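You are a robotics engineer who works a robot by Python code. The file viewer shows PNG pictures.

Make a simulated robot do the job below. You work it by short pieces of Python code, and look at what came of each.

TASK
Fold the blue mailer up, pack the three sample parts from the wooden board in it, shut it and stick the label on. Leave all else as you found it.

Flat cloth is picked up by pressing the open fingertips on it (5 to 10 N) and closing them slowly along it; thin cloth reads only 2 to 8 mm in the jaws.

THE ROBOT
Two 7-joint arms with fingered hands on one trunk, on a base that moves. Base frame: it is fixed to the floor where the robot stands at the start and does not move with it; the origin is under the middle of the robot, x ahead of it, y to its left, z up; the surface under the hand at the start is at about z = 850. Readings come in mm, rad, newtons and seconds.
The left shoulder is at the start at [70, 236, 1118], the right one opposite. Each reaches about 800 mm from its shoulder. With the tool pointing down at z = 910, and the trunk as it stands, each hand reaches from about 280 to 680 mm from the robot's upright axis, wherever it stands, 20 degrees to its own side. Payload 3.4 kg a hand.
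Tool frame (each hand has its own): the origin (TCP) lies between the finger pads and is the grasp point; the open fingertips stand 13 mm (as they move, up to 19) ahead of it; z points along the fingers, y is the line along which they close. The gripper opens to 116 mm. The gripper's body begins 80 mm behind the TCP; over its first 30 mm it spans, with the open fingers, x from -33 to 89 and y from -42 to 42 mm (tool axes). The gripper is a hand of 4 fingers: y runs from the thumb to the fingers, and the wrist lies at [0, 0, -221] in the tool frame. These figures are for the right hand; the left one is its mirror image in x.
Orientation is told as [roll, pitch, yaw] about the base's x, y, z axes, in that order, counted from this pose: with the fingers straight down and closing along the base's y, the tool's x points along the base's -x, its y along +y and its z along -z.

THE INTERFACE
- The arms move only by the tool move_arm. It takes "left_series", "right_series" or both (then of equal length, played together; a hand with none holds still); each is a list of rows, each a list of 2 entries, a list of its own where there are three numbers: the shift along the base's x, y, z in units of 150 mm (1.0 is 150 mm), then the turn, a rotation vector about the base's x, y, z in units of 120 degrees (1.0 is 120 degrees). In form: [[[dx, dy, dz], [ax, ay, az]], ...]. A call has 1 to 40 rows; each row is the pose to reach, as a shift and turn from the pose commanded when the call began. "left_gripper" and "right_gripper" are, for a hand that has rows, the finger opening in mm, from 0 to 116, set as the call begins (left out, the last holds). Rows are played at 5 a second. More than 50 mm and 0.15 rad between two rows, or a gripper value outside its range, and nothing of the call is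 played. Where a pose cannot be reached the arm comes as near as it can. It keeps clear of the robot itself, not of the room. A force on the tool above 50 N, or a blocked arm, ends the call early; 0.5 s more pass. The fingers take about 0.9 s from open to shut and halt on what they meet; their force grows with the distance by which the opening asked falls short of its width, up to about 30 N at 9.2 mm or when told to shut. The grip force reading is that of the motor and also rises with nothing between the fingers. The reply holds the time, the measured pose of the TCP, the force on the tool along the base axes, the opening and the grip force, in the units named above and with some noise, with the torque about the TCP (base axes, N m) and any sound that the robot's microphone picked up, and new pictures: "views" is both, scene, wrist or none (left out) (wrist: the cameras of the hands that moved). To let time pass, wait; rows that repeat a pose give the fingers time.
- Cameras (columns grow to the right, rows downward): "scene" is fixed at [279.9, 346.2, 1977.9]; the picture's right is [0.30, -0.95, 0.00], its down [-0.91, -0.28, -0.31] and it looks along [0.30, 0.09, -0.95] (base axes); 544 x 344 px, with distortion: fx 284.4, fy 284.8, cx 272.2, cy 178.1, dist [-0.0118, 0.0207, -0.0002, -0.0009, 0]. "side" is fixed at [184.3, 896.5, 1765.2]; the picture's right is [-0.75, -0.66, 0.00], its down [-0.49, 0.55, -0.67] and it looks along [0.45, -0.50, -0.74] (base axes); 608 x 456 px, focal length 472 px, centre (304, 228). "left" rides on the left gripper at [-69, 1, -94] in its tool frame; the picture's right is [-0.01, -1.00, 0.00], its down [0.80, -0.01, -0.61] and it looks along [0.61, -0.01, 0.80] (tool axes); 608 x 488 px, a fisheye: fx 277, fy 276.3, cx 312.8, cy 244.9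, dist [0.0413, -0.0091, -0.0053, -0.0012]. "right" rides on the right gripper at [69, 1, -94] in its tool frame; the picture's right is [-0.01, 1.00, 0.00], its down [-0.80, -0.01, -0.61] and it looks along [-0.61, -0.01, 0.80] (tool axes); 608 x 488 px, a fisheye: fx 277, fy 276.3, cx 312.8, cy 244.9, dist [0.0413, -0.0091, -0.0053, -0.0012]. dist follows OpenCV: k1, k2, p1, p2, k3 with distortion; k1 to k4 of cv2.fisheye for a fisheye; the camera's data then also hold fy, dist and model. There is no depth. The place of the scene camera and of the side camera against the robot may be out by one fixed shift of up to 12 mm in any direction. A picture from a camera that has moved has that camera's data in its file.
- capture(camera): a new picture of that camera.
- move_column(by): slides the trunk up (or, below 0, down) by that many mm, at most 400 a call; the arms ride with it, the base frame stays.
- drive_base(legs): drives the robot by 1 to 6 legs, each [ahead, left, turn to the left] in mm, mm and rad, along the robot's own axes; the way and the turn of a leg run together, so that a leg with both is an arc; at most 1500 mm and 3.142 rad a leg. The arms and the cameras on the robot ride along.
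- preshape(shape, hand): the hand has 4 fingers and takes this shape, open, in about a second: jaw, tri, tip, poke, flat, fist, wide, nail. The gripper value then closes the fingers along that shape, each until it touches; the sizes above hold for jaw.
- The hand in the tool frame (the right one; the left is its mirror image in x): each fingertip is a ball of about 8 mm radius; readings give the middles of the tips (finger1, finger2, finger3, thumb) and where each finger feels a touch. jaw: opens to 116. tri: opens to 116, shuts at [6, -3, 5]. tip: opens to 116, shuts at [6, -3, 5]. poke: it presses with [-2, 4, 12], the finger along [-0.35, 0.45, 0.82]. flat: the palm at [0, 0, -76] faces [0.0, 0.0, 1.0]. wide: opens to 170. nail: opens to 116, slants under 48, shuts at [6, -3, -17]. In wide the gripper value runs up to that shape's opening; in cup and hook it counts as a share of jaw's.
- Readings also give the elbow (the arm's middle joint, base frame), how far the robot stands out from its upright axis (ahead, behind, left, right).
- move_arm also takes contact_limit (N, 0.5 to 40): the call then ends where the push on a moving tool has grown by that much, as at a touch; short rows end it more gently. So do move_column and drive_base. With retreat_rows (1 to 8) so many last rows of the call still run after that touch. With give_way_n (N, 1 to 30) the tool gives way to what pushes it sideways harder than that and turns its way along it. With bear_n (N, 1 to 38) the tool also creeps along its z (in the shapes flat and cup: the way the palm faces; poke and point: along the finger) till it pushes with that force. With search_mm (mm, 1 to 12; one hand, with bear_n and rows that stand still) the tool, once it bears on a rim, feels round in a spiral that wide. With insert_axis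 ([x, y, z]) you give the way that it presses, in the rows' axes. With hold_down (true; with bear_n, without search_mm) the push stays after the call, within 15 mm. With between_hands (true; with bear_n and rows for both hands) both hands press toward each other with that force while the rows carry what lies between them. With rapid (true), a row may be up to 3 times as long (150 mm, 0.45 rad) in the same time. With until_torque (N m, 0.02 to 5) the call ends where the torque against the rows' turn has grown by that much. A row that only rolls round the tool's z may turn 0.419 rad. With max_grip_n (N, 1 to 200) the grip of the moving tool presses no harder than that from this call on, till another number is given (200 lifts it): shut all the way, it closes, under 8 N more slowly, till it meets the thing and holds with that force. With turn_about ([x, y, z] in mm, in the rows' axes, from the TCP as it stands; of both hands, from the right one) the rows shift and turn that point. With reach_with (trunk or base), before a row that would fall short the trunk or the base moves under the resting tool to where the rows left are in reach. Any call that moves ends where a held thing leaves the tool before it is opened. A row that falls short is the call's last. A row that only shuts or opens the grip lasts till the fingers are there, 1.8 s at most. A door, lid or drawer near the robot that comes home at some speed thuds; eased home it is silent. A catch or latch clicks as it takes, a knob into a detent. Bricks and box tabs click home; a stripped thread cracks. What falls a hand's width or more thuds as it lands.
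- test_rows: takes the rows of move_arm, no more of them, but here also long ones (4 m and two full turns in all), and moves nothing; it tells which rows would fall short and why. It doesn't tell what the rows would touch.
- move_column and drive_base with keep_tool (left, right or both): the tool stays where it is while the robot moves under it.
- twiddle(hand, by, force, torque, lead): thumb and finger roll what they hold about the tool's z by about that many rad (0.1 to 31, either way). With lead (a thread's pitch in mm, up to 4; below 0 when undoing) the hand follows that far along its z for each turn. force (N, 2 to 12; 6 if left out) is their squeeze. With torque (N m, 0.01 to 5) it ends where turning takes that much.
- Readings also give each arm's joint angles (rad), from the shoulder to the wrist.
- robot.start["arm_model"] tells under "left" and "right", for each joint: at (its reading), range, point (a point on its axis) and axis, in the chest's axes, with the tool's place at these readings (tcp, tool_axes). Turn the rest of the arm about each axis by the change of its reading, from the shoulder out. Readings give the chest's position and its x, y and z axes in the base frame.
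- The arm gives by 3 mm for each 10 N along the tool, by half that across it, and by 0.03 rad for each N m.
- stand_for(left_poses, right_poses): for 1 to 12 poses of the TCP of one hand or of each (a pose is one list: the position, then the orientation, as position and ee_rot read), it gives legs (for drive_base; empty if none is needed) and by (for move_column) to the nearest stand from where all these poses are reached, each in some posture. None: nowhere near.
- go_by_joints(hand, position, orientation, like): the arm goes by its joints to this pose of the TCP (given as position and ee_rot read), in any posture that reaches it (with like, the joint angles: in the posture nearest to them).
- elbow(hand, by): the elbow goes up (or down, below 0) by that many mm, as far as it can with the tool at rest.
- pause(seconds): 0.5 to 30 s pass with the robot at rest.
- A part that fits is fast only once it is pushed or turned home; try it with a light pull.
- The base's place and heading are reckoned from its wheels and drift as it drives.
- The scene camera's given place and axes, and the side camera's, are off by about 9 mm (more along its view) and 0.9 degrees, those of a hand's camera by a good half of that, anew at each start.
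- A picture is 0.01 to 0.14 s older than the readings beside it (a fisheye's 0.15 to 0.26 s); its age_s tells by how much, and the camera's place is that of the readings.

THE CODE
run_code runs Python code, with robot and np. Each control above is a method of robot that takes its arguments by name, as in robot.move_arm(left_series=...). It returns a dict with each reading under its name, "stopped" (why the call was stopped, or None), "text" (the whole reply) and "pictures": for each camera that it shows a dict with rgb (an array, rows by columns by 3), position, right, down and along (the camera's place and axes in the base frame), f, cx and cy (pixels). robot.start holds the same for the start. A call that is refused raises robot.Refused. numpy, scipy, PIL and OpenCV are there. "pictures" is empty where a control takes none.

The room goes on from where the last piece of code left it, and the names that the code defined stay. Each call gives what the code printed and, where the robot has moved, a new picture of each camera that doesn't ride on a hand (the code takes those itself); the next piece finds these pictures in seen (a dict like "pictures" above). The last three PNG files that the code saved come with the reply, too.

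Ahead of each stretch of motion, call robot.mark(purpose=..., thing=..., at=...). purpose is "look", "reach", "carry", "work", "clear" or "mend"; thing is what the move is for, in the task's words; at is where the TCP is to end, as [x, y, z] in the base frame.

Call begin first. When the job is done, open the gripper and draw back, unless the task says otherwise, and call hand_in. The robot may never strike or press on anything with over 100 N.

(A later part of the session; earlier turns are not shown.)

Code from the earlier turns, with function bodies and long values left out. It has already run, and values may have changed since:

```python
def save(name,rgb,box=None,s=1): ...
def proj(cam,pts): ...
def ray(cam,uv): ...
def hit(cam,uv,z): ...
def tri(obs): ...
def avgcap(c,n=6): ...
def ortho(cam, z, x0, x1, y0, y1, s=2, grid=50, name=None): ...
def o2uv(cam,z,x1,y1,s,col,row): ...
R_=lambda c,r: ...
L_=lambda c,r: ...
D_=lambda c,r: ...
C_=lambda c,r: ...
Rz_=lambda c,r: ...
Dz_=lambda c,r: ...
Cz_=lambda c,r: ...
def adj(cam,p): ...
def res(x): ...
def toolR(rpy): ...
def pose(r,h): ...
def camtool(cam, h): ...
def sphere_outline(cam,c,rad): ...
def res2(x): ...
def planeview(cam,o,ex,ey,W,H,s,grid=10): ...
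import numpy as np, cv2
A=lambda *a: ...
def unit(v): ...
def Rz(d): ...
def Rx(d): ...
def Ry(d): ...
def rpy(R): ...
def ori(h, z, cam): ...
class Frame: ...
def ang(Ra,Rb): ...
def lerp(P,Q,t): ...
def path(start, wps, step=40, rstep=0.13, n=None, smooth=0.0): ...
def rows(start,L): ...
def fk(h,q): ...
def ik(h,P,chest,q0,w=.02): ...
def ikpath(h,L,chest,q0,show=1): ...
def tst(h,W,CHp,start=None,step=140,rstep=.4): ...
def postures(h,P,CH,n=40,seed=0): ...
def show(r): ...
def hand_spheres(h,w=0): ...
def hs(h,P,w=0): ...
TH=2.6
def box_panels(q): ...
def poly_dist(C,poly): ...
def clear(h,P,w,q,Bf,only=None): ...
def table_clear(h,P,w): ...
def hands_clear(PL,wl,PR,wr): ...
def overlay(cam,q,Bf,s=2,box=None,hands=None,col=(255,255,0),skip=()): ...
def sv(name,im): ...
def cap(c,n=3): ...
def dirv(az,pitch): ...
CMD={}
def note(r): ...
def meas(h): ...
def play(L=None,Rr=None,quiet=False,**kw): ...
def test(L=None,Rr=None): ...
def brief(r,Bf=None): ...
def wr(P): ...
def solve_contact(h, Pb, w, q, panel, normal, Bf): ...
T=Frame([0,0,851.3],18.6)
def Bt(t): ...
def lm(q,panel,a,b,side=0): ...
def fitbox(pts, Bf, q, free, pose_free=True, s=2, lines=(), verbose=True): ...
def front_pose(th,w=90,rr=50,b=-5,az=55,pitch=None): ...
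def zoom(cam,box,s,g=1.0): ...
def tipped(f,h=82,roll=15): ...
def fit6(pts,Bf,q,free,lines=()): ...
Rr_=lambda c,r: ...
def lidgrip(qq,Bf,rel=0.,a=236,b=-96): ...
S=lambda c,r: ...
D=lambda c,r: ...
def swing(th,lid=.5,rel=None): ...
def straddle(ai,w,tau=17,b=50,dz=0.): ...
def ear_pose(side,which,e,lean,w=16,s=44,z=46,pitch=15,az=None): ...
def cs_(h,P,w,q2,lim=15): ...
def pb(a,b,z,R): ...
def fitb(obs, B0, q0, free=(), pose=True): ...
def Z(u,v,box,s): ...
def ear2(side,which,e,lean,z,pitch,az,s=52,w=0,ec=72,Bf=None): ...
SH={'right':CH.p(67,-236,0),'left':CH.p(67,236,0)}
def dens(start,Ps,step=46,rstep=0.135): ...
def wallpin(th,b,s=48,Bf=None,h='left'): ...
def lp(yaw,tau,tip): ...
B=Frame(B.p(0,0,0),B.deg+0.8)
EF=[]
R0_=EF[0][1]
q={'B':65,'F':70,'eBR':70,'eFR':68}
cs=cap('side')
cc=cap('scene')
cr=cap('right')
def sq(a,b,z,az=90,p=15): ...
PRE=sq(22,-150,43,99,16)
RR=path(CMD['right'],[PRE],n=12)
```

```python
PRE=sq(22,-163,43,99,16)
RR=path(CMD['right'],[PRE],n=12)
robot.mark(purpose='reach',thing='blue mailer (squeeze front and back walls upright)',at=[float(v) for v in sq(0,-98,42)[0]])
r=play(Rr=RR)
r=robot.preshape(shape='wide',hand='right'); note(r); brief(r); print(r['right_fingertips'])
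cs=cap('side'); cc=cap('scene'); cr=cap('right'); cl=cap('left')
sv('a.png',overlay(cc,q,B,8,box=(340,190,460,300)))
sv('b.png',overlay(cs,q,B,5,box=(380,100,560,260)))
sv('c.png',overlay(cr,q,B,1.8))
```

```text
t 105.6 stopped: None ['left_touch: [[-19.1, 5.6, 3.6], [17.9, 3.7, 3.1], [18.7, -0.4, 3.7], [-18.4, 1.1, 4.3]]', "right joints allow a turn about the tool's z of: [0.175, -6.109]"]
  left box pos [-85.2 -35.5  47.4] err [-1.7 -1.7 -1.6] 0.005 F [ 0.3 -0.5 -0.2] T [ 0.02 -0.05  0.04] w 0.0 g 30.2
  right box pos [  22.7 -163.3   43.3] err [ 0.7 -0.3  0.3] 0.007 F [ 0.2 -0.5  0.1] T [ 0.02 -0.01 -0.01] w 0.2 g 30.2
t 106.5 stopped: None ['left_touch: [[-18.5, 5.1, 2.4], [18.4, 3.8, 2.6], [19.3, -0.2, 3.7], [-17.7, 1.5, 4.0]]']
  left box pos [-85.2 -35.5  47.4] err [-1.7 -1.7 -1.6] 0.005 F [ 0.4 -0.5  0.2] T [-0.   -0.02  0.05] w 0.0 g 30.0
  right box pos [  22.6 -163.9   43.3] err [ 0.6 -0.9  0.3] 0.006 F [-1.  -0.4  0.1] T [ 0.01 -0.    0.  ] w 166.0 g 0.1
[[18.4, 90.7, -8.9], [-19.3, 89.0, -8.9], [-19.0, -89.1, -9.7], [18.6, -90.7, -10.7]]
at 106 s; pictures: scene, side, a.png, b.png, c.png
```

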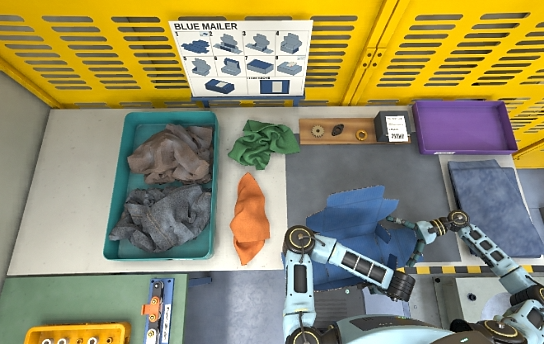

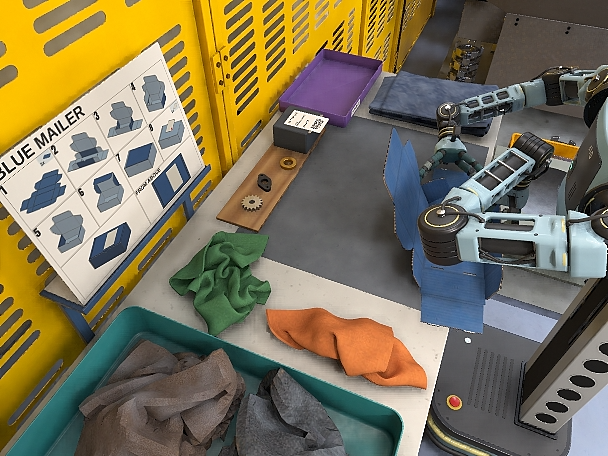

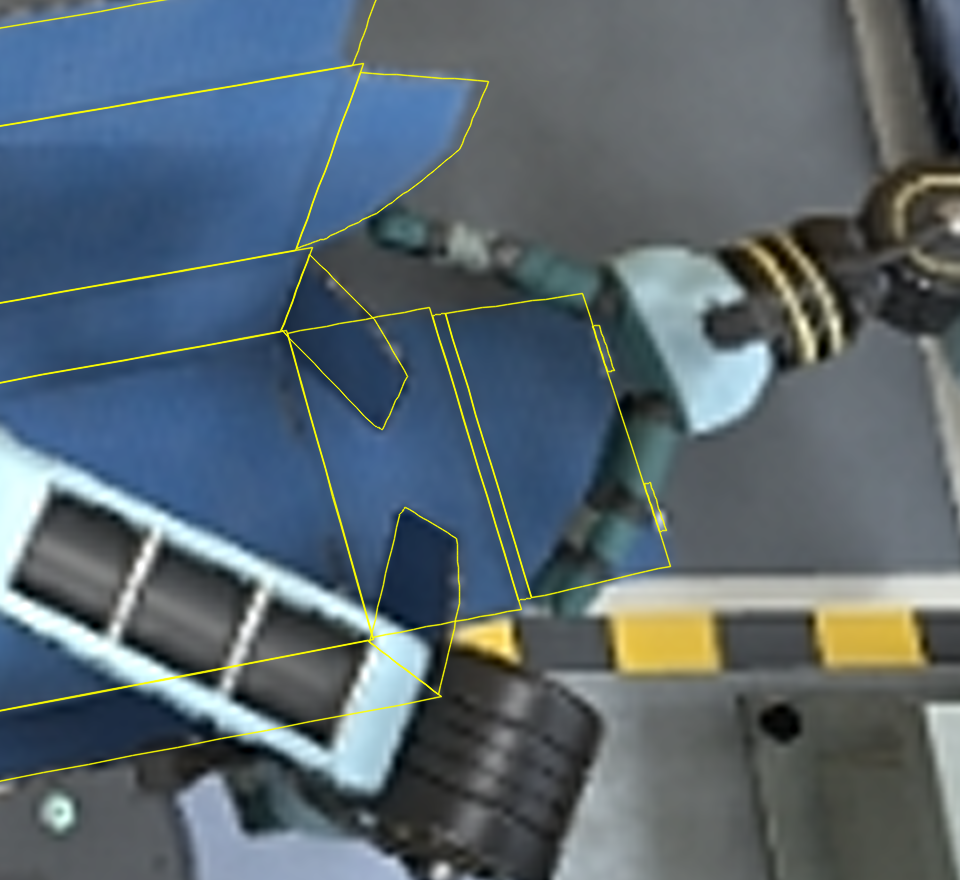

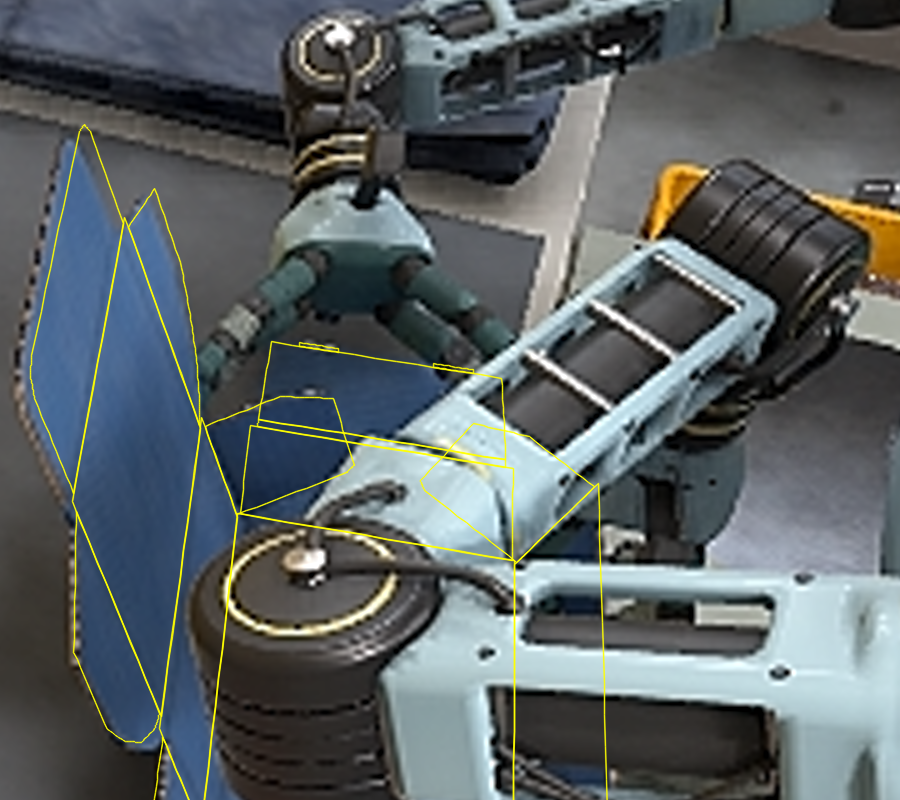

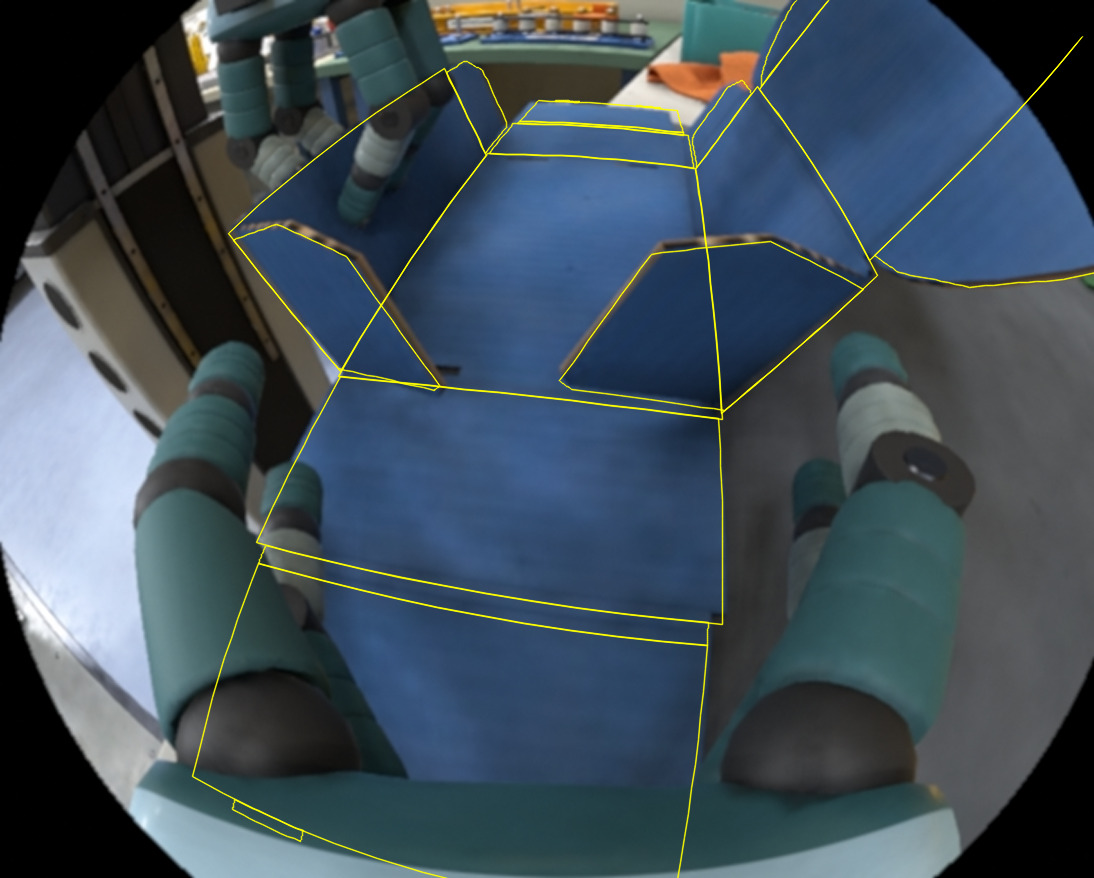

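```python
def vfing(w):
    y=w/2+7.5; z=-78+np.sqrt(94.2**2-(y-26)**2)
    C=[];r=[];tg=[]
    for x in (19,-19):
        for sy in (1,-1):
            for t in np.linspace(0.15,1,22):
                C.append(A(x,sy*(26+(y-26)*t),-78+(z+78)*t)); r.append(8+3*max(0,min(1,(0.8-t)/0.4))); tg.append((x,sy,round((1-t)*94)))
    return np.array(C),np.array(r),tg
def vclear(P,w,qq,Bf=None,lim=12):
    Bf=Bf or B; Pb=Bf.I(P); C,r,tg=vfing(w); C=Pb[0]+C@Pb[1].T; o={}
    for k,pl in box_panels(qq).items():
        d=poly_dist(C,pl)-r-TH/2
        if d.min()<lim: o[k]=(round(float(d.min()),1),tg[d.argmin()])
    return o
print(np.round(B.I(CMD['right'])[1],2))
q={'B':64,'F':70,'eBR':70,'eFR':69}
for a,b,az,qq in [(28,-140,99,q),(30,-120,99,q),(30,-113,99,q),(18,-113,99,dict(q,B=74,F=77)),(6,-112,98,dict(q,B=83,F=84)),(2,-105,94,dict(q,B=87,F=87)),(0,-99,90,dict(q,B=88,F=88)),(0,-99,90,dict(q,B=90,F=90))]:
    P=sq(a,b,43,az,13.5); print(a,b,az,vclear(P,168,qq))
test(Rr=[sq(28,-140,43,99,14),sq(30,-113,43,99,13.5),sq(6,-112,43,98,13.5),sq(0,-99,43,90,13.5)])
```

```text
[[-0.04  0.99 -0.15]
 [ 0.27  0.16  0.95]
 [ 0.96  0.   -0.28]]
28 -140 99 {'dR': (7.8, (19, 1, 4))}
30 -120 99 {'B': (4.2, (19, 1, 8)), 'lid': (8.6, (19, 1, 4)), 'eFR': (5.6, (19, -1, 0)), 'eBR': (6.8, (19, 1, 11)), 'dR': (0.1, (19, 1, 15))}
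30 -113 99 {'B': (-0.0, (19, 1, 15)), 'lid': (4.4, (19, 1, 8)), 'eFR': (-0.9, (19, -1, 0)), 'eBR': (3.2, (19, 1, 15)), 'dR': (-2.8, (19, 1, 19))}
18 -113 99 {'B': (0.7, (19, 1, 15)), 'lid': (5.9, (19, 1, 8)), 'eFR': (5.7, (19, -1, 0)), 'eBR': (1.2, (19, 1, 15)), 'dR': (1.7, (19, 1, 19))}
6 -112 98 {'F': (10.7, (19, -1, 0)), 'B': (0.1, (19, 1, 15)), 'lid': (6.7, (19, 1, 8)), 'eFR': (10.4, (19, -1, 0)), 'eBR': (0.1, (19, 1, 15)), 'dR': (4.1, (19, 1, 23))}
2 -105 94 {'F': (3.6, (19, -1, 4)), 'B': (-0.6, (19, 1, 15)), 'lid': (6.8, (19, 1, 11)), 'eFR': (3.6, (19, -1, 4)), 'eBR': (-0.6, (19, 1, 15)), 'dR': (3.8, (19, 1, 23))}
0 -99 90 {'F': (-2.2, (19, -1, 15)), 'B': (-2.2, (19, 1, 15)), 'lid': (5.9, (19, 1, 11)), 'eFR': (-2.2, (19, -1, 15)), 'eBR': (-2.2, (19, 1, 15)), 'dR': (3.5, (19, 1, 23))}
0 -99 90 {'F': (-0.5, (19, -1, 19)), 'B': (-0.5, (19, 1, 19)), 'lid': (7.4, (19, 1, 11)), 'eFR': (-0.5, (19, -1, 19)), 'eBR': (-0.5, (19, 1, 19)), 'dR': (3.8, (19, 1, 23))}
4 rows: every row is in reach
at 106 s; pictures: scene, side
```

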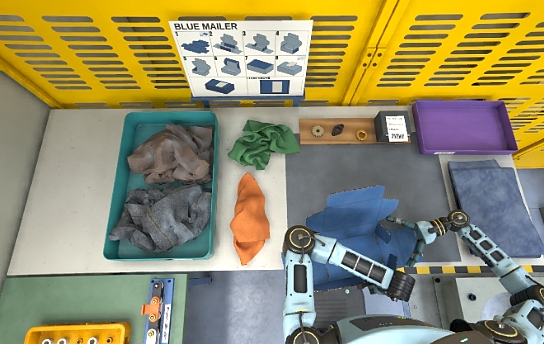

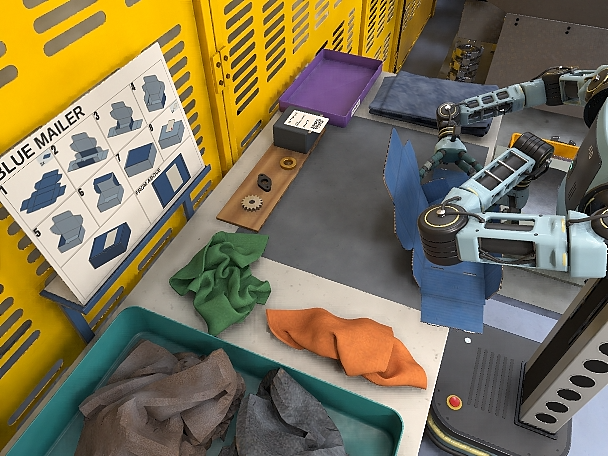

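```python
RR=[sq(28,-140,42.5,99,15),sq(30,-119,42,99,14),sq(18,-116,42,99,14),sq(6,-113,42,98,14),sq(2,-107,42,94,14),sq(0,-102,42,90,14),sq(0,-102,42,90,14),sq(0,-102,42,90,14)]
L0=CMD['left']; sh=lambda P,a=0,b=0,z=0:(P[0]+B.R@A(a,b,z),P[1])
LL=[L0,L0,sh(L0,4,0,1),sh(L0,9,0,2),sh(L0,11,0,2.5),sh(L0,11.5,0,2.5),sh(L0,11.5,0,2.5),sh(L0,11.5,0,2.5)]
r=play(L=LL,Rr=RR,right_gripper=170)
print(r['right_fingertips'])
q={'B':87,'F':87,'eBR':70,'eFR':69}
cs=cap('side'); cc=cap('scene'); cr=cap('right'); cl=cap('left')
sv('a.png',overlay(cc,q,B,8,box=(340,190,460,300)))
sv('b.png',overlay(cs,q,B,5,box=(380,100,560,260)))
sv('c.png',overlay(cr,q,B,1.8))
```

```text
t 108.7 stopped: None ['left_mean force: [-1.38, 0.27, -0.57]', 'left_touch: [[-19.1, 4.2, 2.3], [17.9, 3.1, 3.4], [18.9, 0.2, 3.9], [-18.0, 1.1, 4.3]]', 'right_mean force: [0.76, -0.36, 0.16]', 'right_touch: [[19.7, 88.0, -7.0], -, -, -]', "left joints allow a turn about the tool's z of: [5.236, -0.873]", "right joints allow a turn about the tool's z of: [0.175, -6.109]"]
  left box pos [-72.  -34.1  49.1] err [ 0.  -0.2 -2.4] 0.005 F [-0.6 -0.5  0.5] T [-0.   -0.03  0.04] w 0.0 g 29.4
  right box pos [  -2.5 -102.6   43.7] err [-2.5 -0.6  1.7] 0.004 F [-0.3  0.1  0.1] T [ 0.    0.03 -0.01] w 169.2 g 0.1
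[[19.9, 91.7, -11.7], [-18.9, 95.2, -13.8], [-19.4, -95.1, -14.2], [19.8, -94.3, -12.9]]
at 109 s; pictures: scene, side, a.png, b.png, c.png
```

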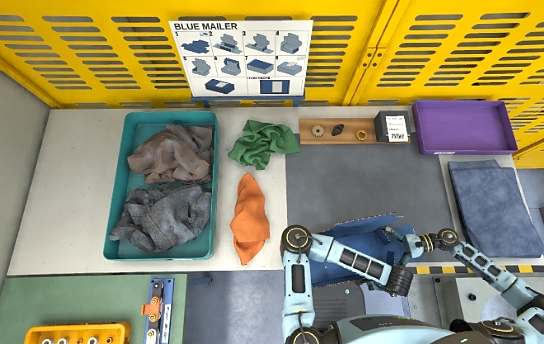

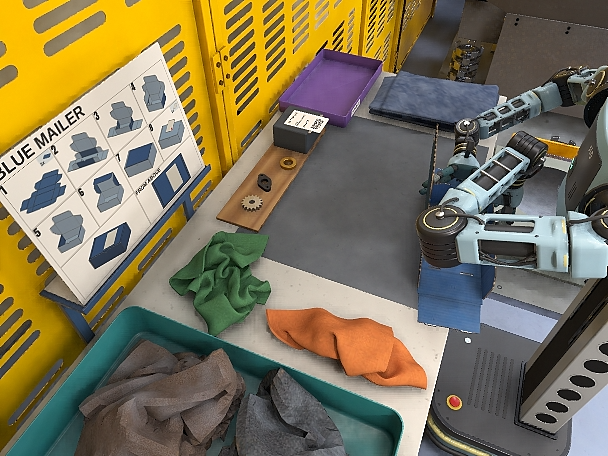

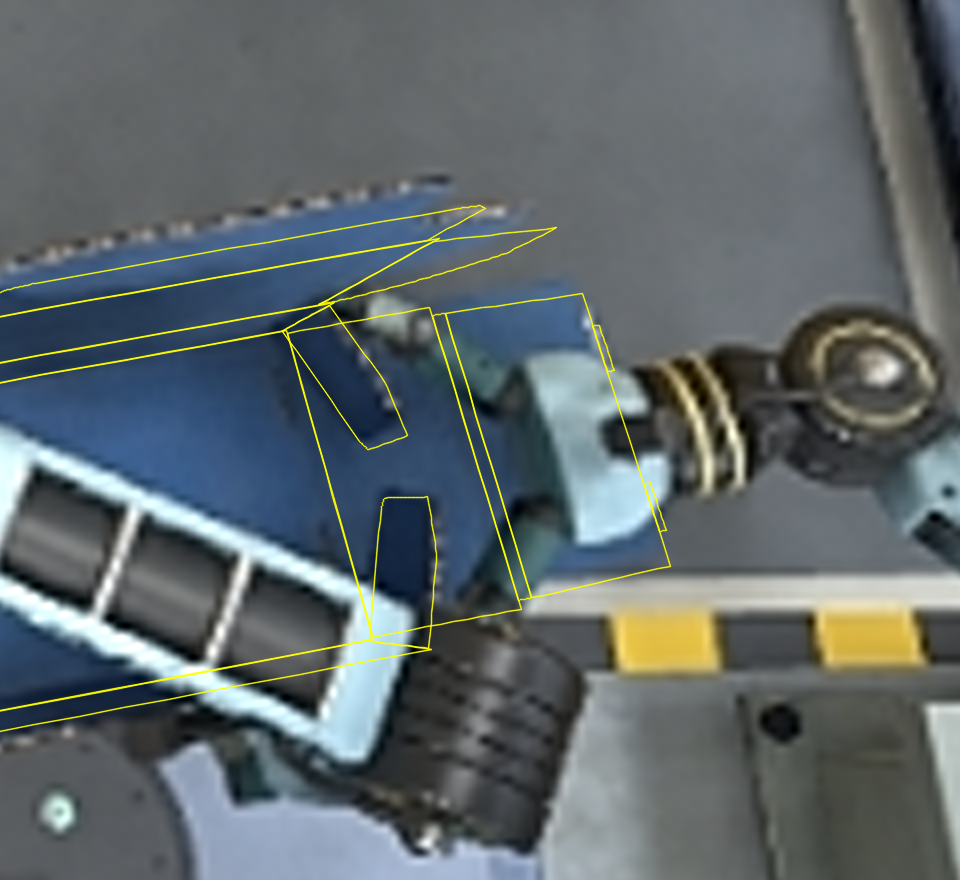

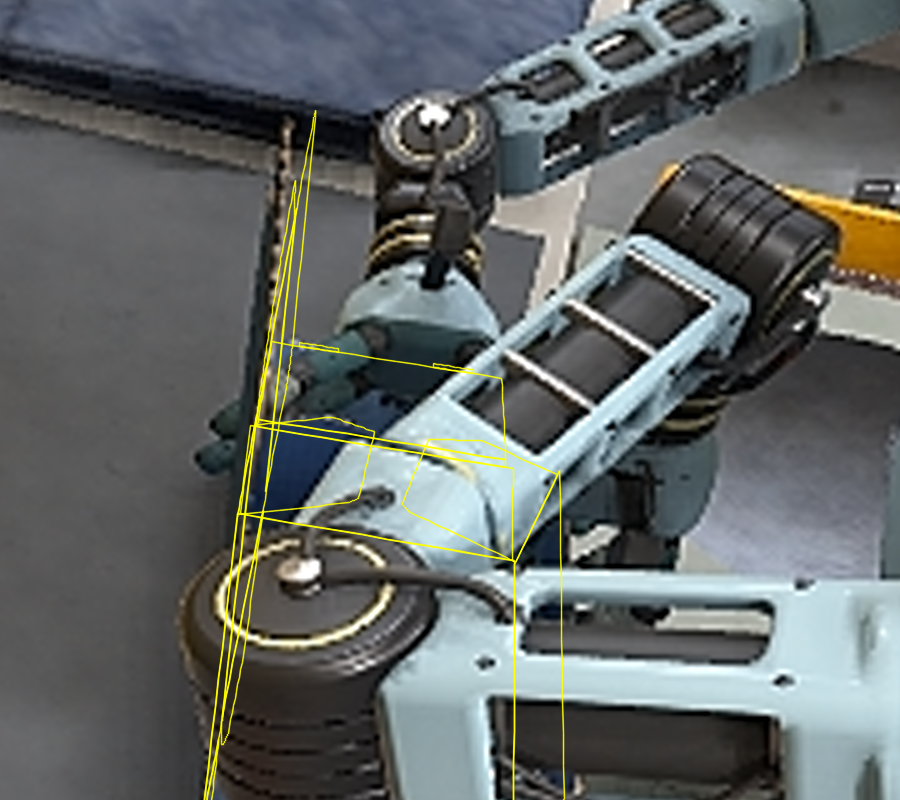

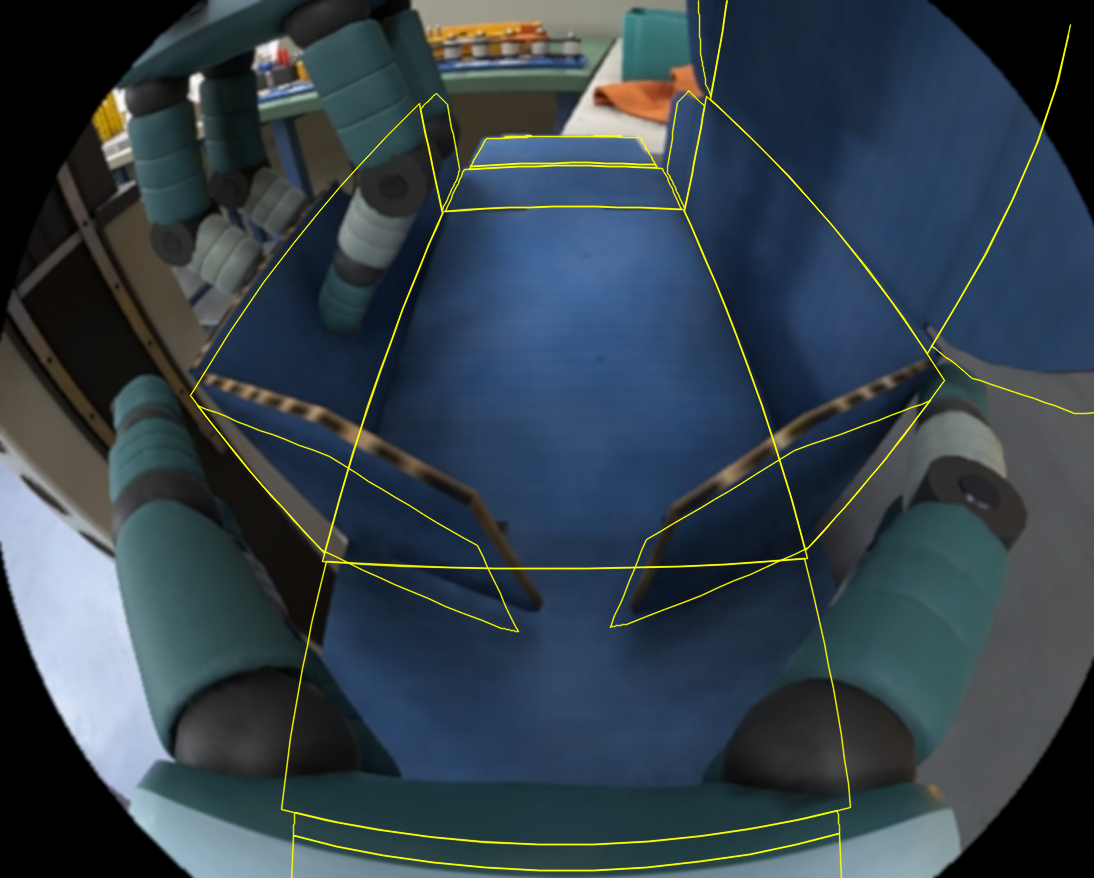

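```python
RR=[sq(2,-97.5,42,90,14),sq(4,-93,42,90,14),sq(4,-93,42,90,14),sq(4,-93,42,90,14)]
r=play(Rr=RR)
print(r['right_fingertips'])
cr=cap('right'); sv('b.png',zoom(cr,(0,0,608,488),1.5,0.8))
r=play(L=[CMD['left']]*6,Rr=[CMD['right']]*6,left_gripper=30,right_gripper=135,max_grip_n=10)
print(r['right_fingertips'])
B=Frame(B.p(0,5.5,0),B.deg)
q={'B':90,'F':90,'eBR':70,'eFR':69}
cs=cap('side'); cc=cap('scene'); cr=cap('right'); cl=cap('left')
sv('a.png',overlay(cc,q,B,5,box=(260,180,460,320)))
sv('c.png',overlay(cr,q,B,1.8))
```

```text
t 109.7 stopped: None ['left_mean force: [-0.77, 1.96, -0.16]', 'left_touch: [[-19.3, 4.0, 2.8], [17.9, 2.8, 2.7], [19.0, -1.6, 3.5], [-18.3, 1.0, 4.3]]', 'right_mean force: [0.92, -1.98, -0.68]', 'right_touch: [[20.8, 86.2, -13.0], -, -, [20.9, -77.8, -20.7]]', "right joints allow a turn about the tool's z of: [0.175, -6.283]"]
  left box pos [-71.9 -33.9  49.1] err [ 0.1 -0.1 -2.4] 0.009 F [0. 2. 0.] T [-0.02 -0.04  0.19] w 0.0 g 29.5
  right box pos [  3.1 -93.1  43.2] err [-0.9 -0.1  1.2] 0.004 F [ 0.5 -1.9 -0.4] T [ 0.02  0.01 -0.03] w 169.8 g 0.1
[[19.1, 94.6, -13.8], [-18.9, 95.2, -13.8], [-19.4, -95.1, -14.2], [19.0, -94.6, -13.2]]
t 112.3 stopped: None ['left_mean force: [0.36, 0.98, 0.04]', 'left_touch: [-, -, [19.3, -18.6, 5.9], -]', 'right_mean force: [-0.17, -1.24, 0.01]', 'right_touch: [-, -, -, [19.9, -55.5, 3.0]]', "left joints allow a turn about the tool's z of: [5.236, -0.873]", "right joints allow a turn about the tool's z of: [0.175, -6.283]"]
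  left box pos [-71.6 -34.1  49.1] err [ 0.3 -0.3 -2.4] 0.006 F [1.8 0.2 0.8] T [-0.03 -0.03  0.1 ] w 29.2 g 0.1
  right box pos [  3.  -92.4  42.4] err [-1.   0.6  0.4] 0.003 F [-2.2 -0.2 -0.2] T [0.01 0.   0.02] w 105.6 g 0.9
[[18.7, 62.9, 5.6], [-19.2, 56.6, 4.6], [-18.7, -55.5, 4.5], [18.0, -61.9, 3.7]]
at 113 s; pictures: scene, side, b.png, a.png, c.png
```

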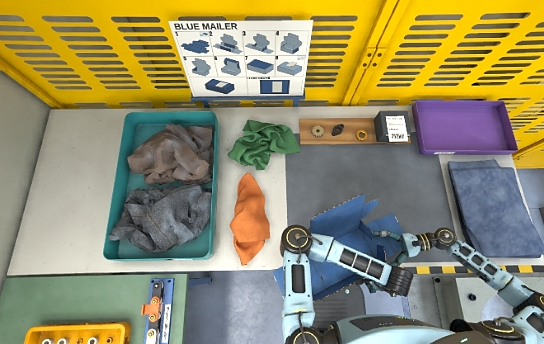

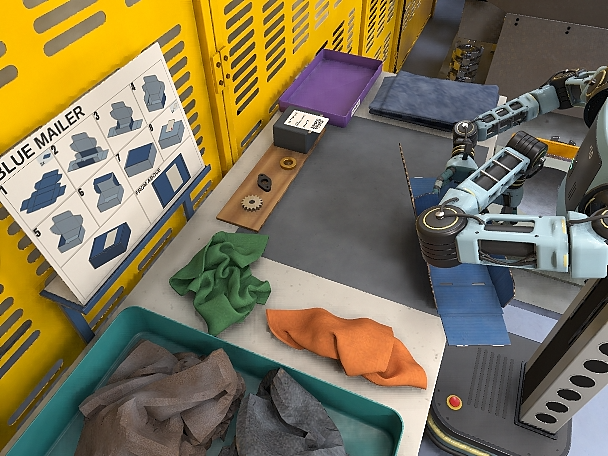

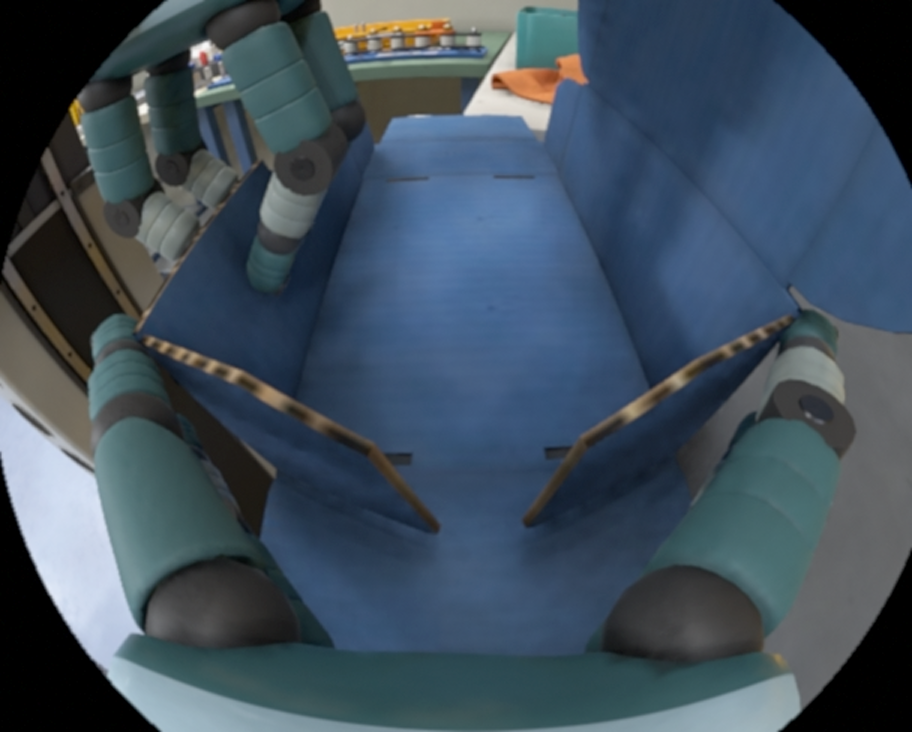

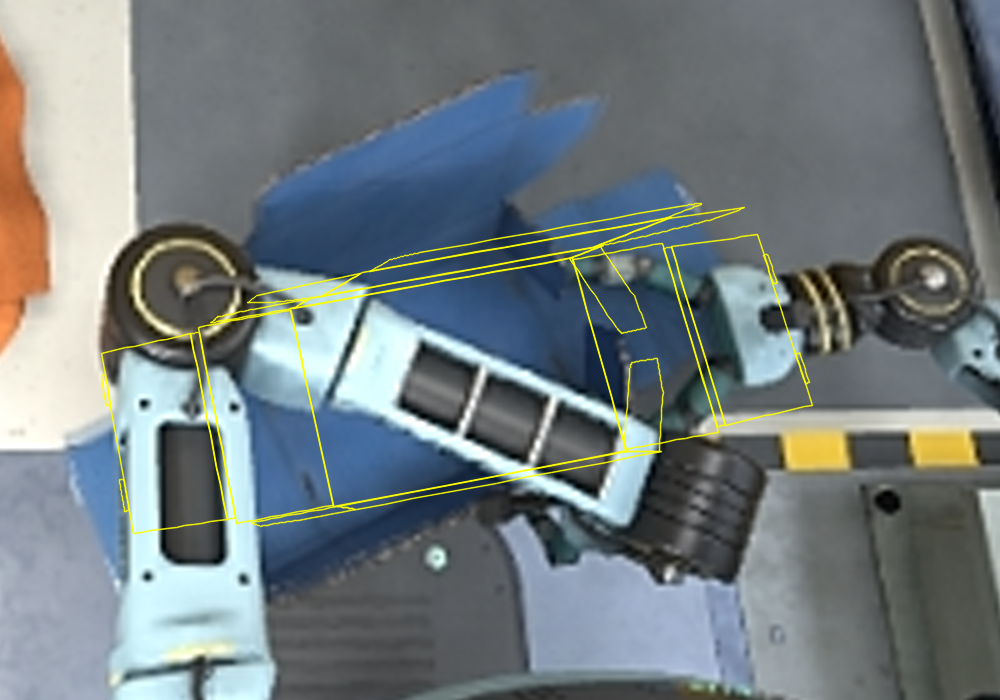

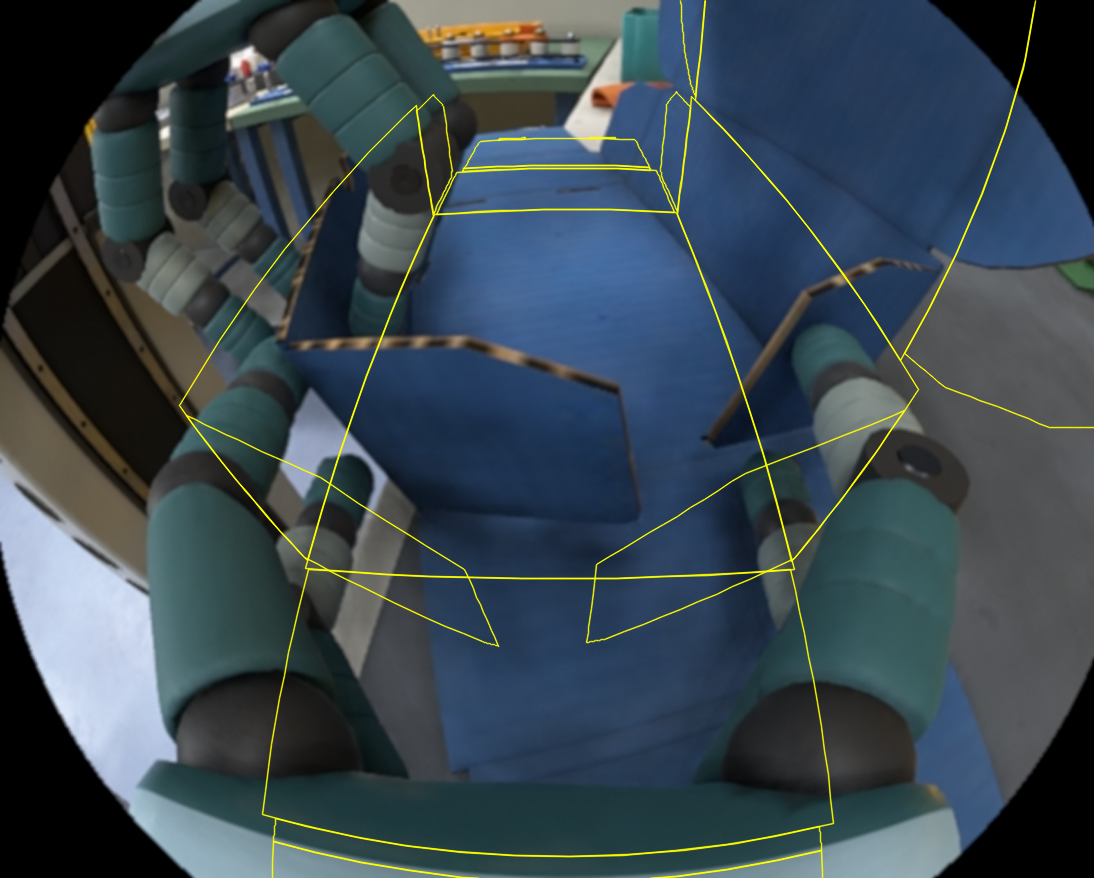

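```python
sv('a.png',zoom(cs,(340,100,608,380),4,0.8))
sv('b.png',zoom(cc,(260,180,460,320),6,0.8))
sv('c.png',zoom(cl,(0,0,608,488),1.6,0.8))
```

```text
at 113 s; pictures: a.png, b.png, c.png
```

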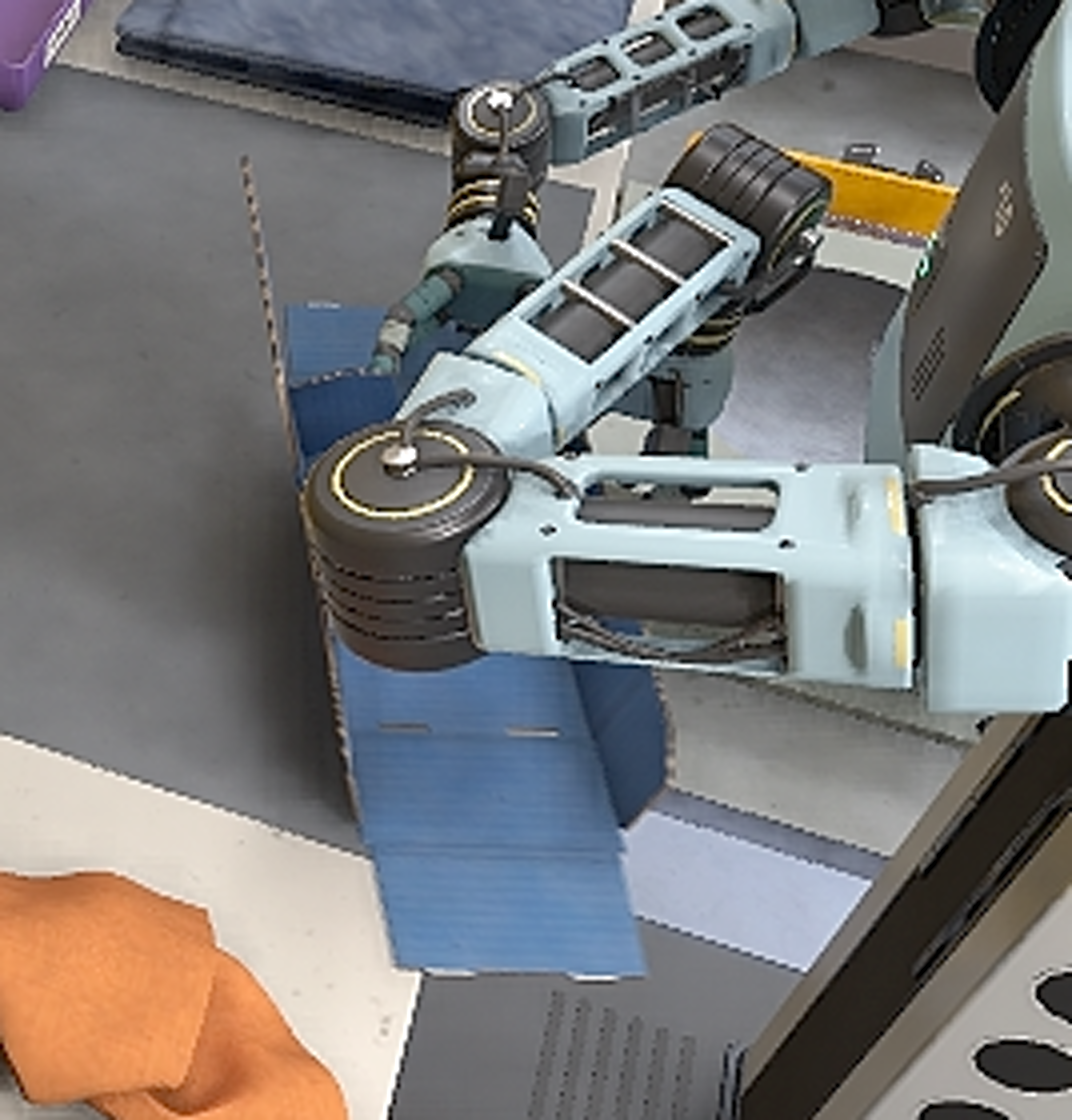

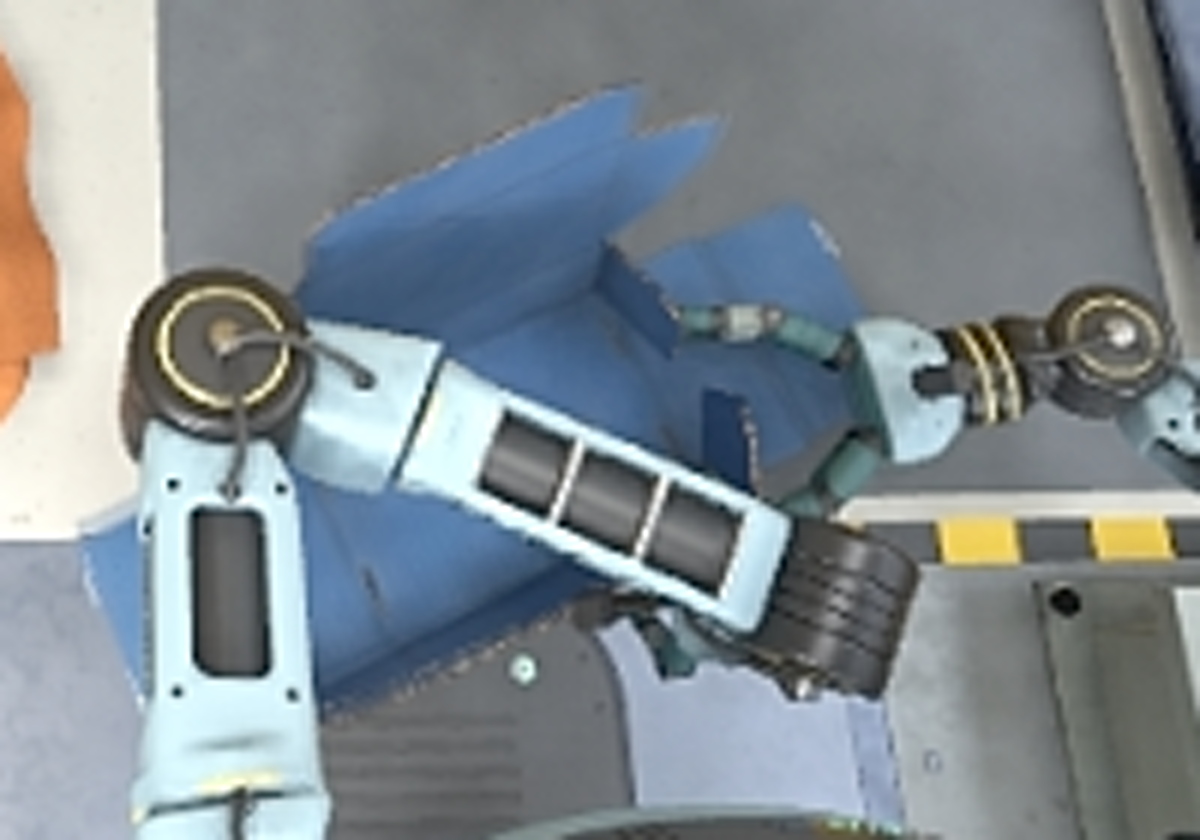

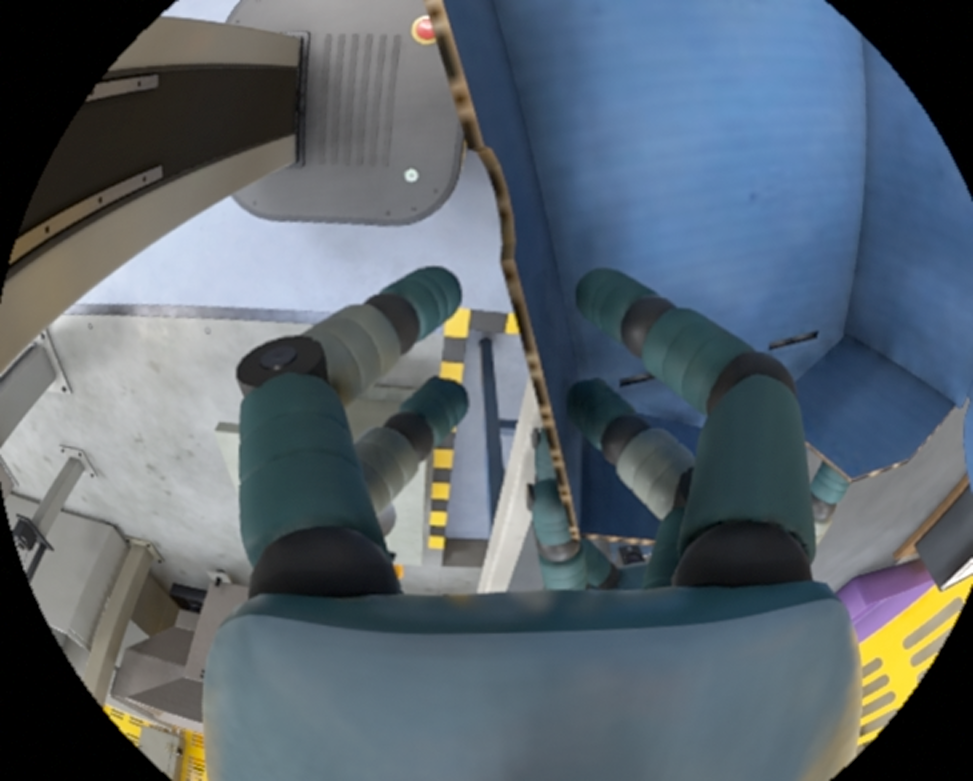

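```python
bs=(340,100);bc=(260,180)
obs=[(cc,'iL',65.5,263.5,Z(80,532,bc,6),1,1),(cc,'iR',65.5,-263.5,Z(803,203,bc,6),1,1),(cc,'dR',256,-166,Z(720,120,bc,6),1,0),
(cs,'iL',65.5,263.5,Z(397,968,bs,4),1,1),(cs,'iL',-65.5,263.5,Z(645,975,bs,4),1,1),(cs,'iR',65.5,-263.5,Z(286,306,bs,4),1,1),(cs,'eFL',-126,177,Z(668,785,bs,4),1,0)]
Bn,qn=fitb(obs,B,{'B':72,'F':80,'eBR':70,'eFR':70},free=('B','F'))
sv('a.png',overlay(cc,qn,Bn,5,box=(260,180,460,320)))
sv('b.png',overlay(cl,qn,Bn,1.4)); sv('c.png',overlay(cr,qn,Bn,1.4))
print(np.round(Bn.I(meas('left'))[0],1),np.round(Bn.I(meas('right'))[0],1))
```

```text
T [429.8 -47.2   0. ] yaw 21.2 {'B': 73.2, 'F': 81.4, 'eBR': 70.0, 'eFR': 70.0} res [-1.  -2.3  0.4 -0.1  2.  -1.4  0.8  0.3  1.1  0.4 -0.4  0.6 -0.   0.3]
[-91.7 -52.9  49.1] [ -31.4 -125.8   42.4]
at 113 s; pictures: a.png, b.png, c.png
```

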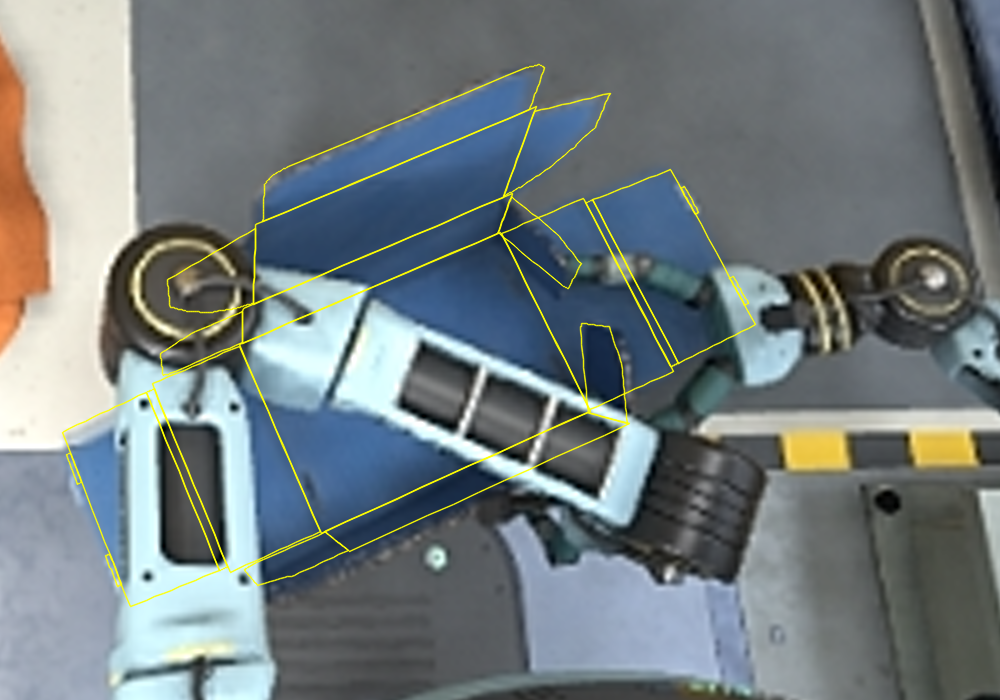

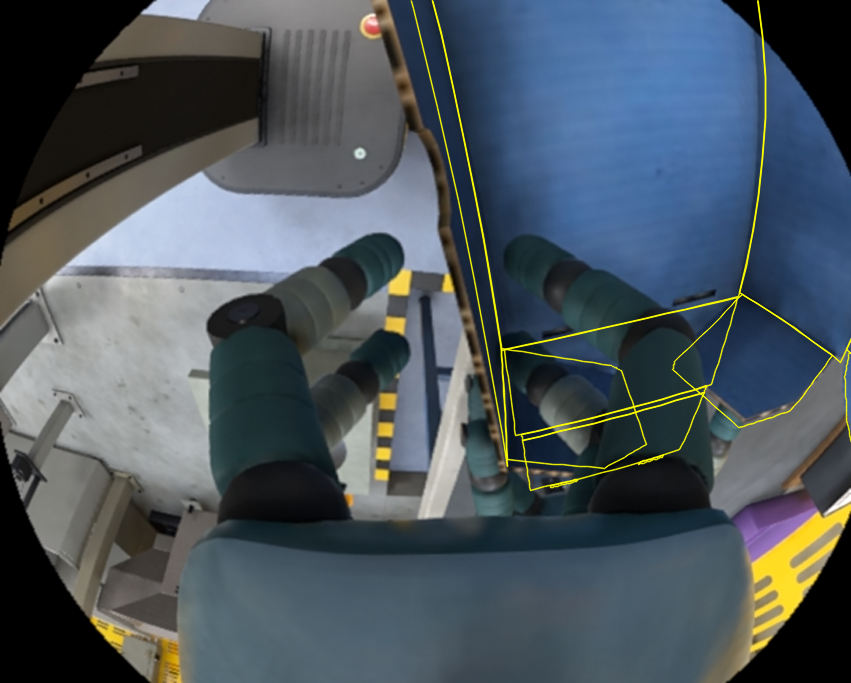

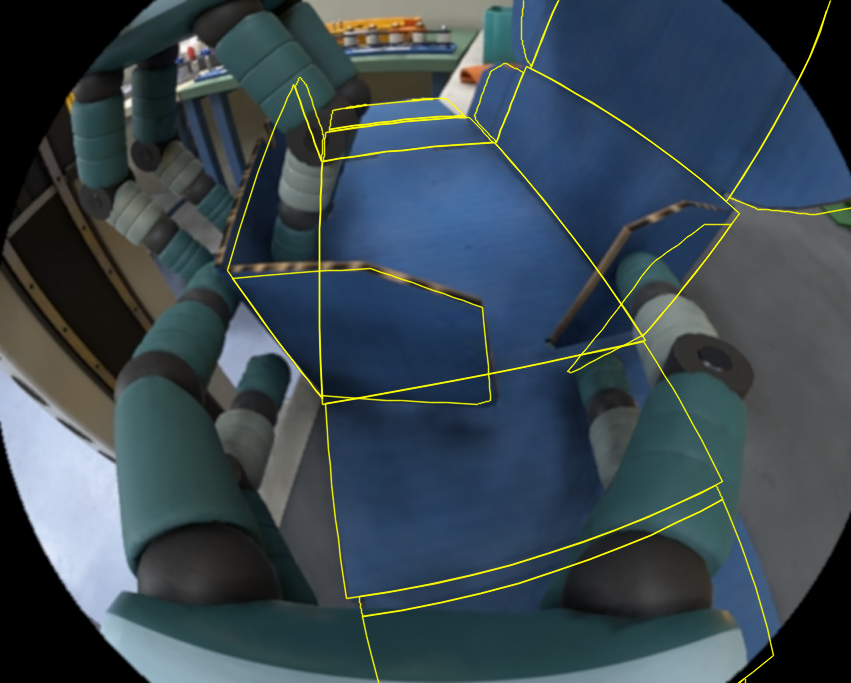

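```python
Bold=B
B3=Frame(T.p(432,-85,0),T.deg+8.8)
def rp(a,b,z,p,Bf=None,az=90): return (Bf or B3).P(A(a,b,z),ori('right',dirv(az,p),[0,np.sin(np.radians(p)),np.cos(np.radians(p))]))
def rpress(bt,w,p=65,dz=0,a=0,Bf=None):
    Bf=Bf or B3; R=ori('right',dirv(90,p),[0,1,0.3])
    return Bf.P(A(a,bt,TH+9+dz)-R@A(-19,0,5),R)
PR=rpress(-60,104); print(np.round(B3.I(PR)[0],1))
for th in (68,80,84,87,90):
    c_=clear('right',PR,104,{'B':th,'F':th,'eBR':70,'eFR':70},B3); print(th,{k:(round(float(v[0]),1),int(v[1])) for k,v in c_.items() if v[0]<15})
print(np.round(B3.I(CMD['right'])[0],1),np.round(B3.I(CMD['left'])[0],1))
RA=[rp(0,-115,44,14),rp(0,-145,52,17),rp(0,-165,68,23),rp(0,-170,85,30),rp(0,-165,100,37),rp(0,-155,112,44)]
RB=[rp(0,-130,118,51),rp(0,-98,116,58),rp(0,-68,96,63),rp(0,-56,62,65),rpress(-60,104,dz=10),rpress(-60,104,dz=-3),rpress(-60,104,dz=-10)]
for P in RA+RB:
    c_=clear('right',P,104,{'B':68,'F':70,'eBR':75,'eFR':75},B3); print(np.round(B3.I(P)[0]),{k:(round(float(v[0]),1),int(v[1])) for k,v in c_.items() if v[0]<15},round(np.linalg.norm(wr(P)-SH['right'])))
test(Rr=dens(CMD['right'],RA+RB))
```

```text
[  0.  -44.9  24.2]
68 {'base': (1.0, 7), 'F': (6.8, 7), 'B': (6.8, 7)}
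80 {'base': (1.0, 7), 'F': (5.5, 7), 'B': (5.5, 7), 'lid': (14.2, 3)}
84 {'base': (1.0, 7), 'F': (4.9, 7), 'B': (4.9, 7), 'lid': (9.3, 3)}
87 {'base': (1.0, 7), 'F': (4.0, 3), 'B': (4.0, 3), 'lid': (5.7, 3)}
90 {'base': (1.0, 7), 'F': (1.3, 3), 'B': (1.3, 3), 'lid': (2.1, 3)}
[  1.  -92.5  42. ] [-74.9 -33.4  51.5]
[   0. -115.   44.] {'base': (13.8, 7), 'F': (11.4, 7), 'B': (12.0, 7), 'eFR': (-8.0, 7), 'eBR': (-7.8, 7), 'oR': (13.8, 7), 'iR': (11.3, 14)} 386
[   0. -145.   52.] {'eFR': (4.7, 7), 'eBR': (4.1, 7)} 385
[  -0. -165.   68.] {} 370
[   0. -170.   85.] {} 348
[  -0. -165.  100.] {} 325
[   0. -155.  112.] {} 304
[   0. -130.  118.] {} 284
[  0. -98. 116.] {} 273
[ -0. -68.  96.] {} 276
[ -0. -56.  62.] {} 285
[  0. -45.  34.] {'base': (11.0, 7), 'F': (10.0, 7), 'B': (10.5, 7)} 295
[  0. -45.  21.] {'base': (-2.0, 7), 'F': (5.6, 7), 'B': (5.7, 7)} 300
[  0. -45.  14.] {'base': (-9.0, 7), 'F': (3.9, 7), 'B': (3.9, 7)} 303
13 rows: right hand would fall short: row 5, 6, 7, 8, 9, 10, 11, 12, 13 (row 5: joint 3, 7 at its end (1 is at the shoulder); short by 9.0 mm and 0.07 rad; another posture of the arm reaches the last pose; with reach_with the robot looks for a place from which the rows are in reach)
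at 113 s; pictures: scene, side
```

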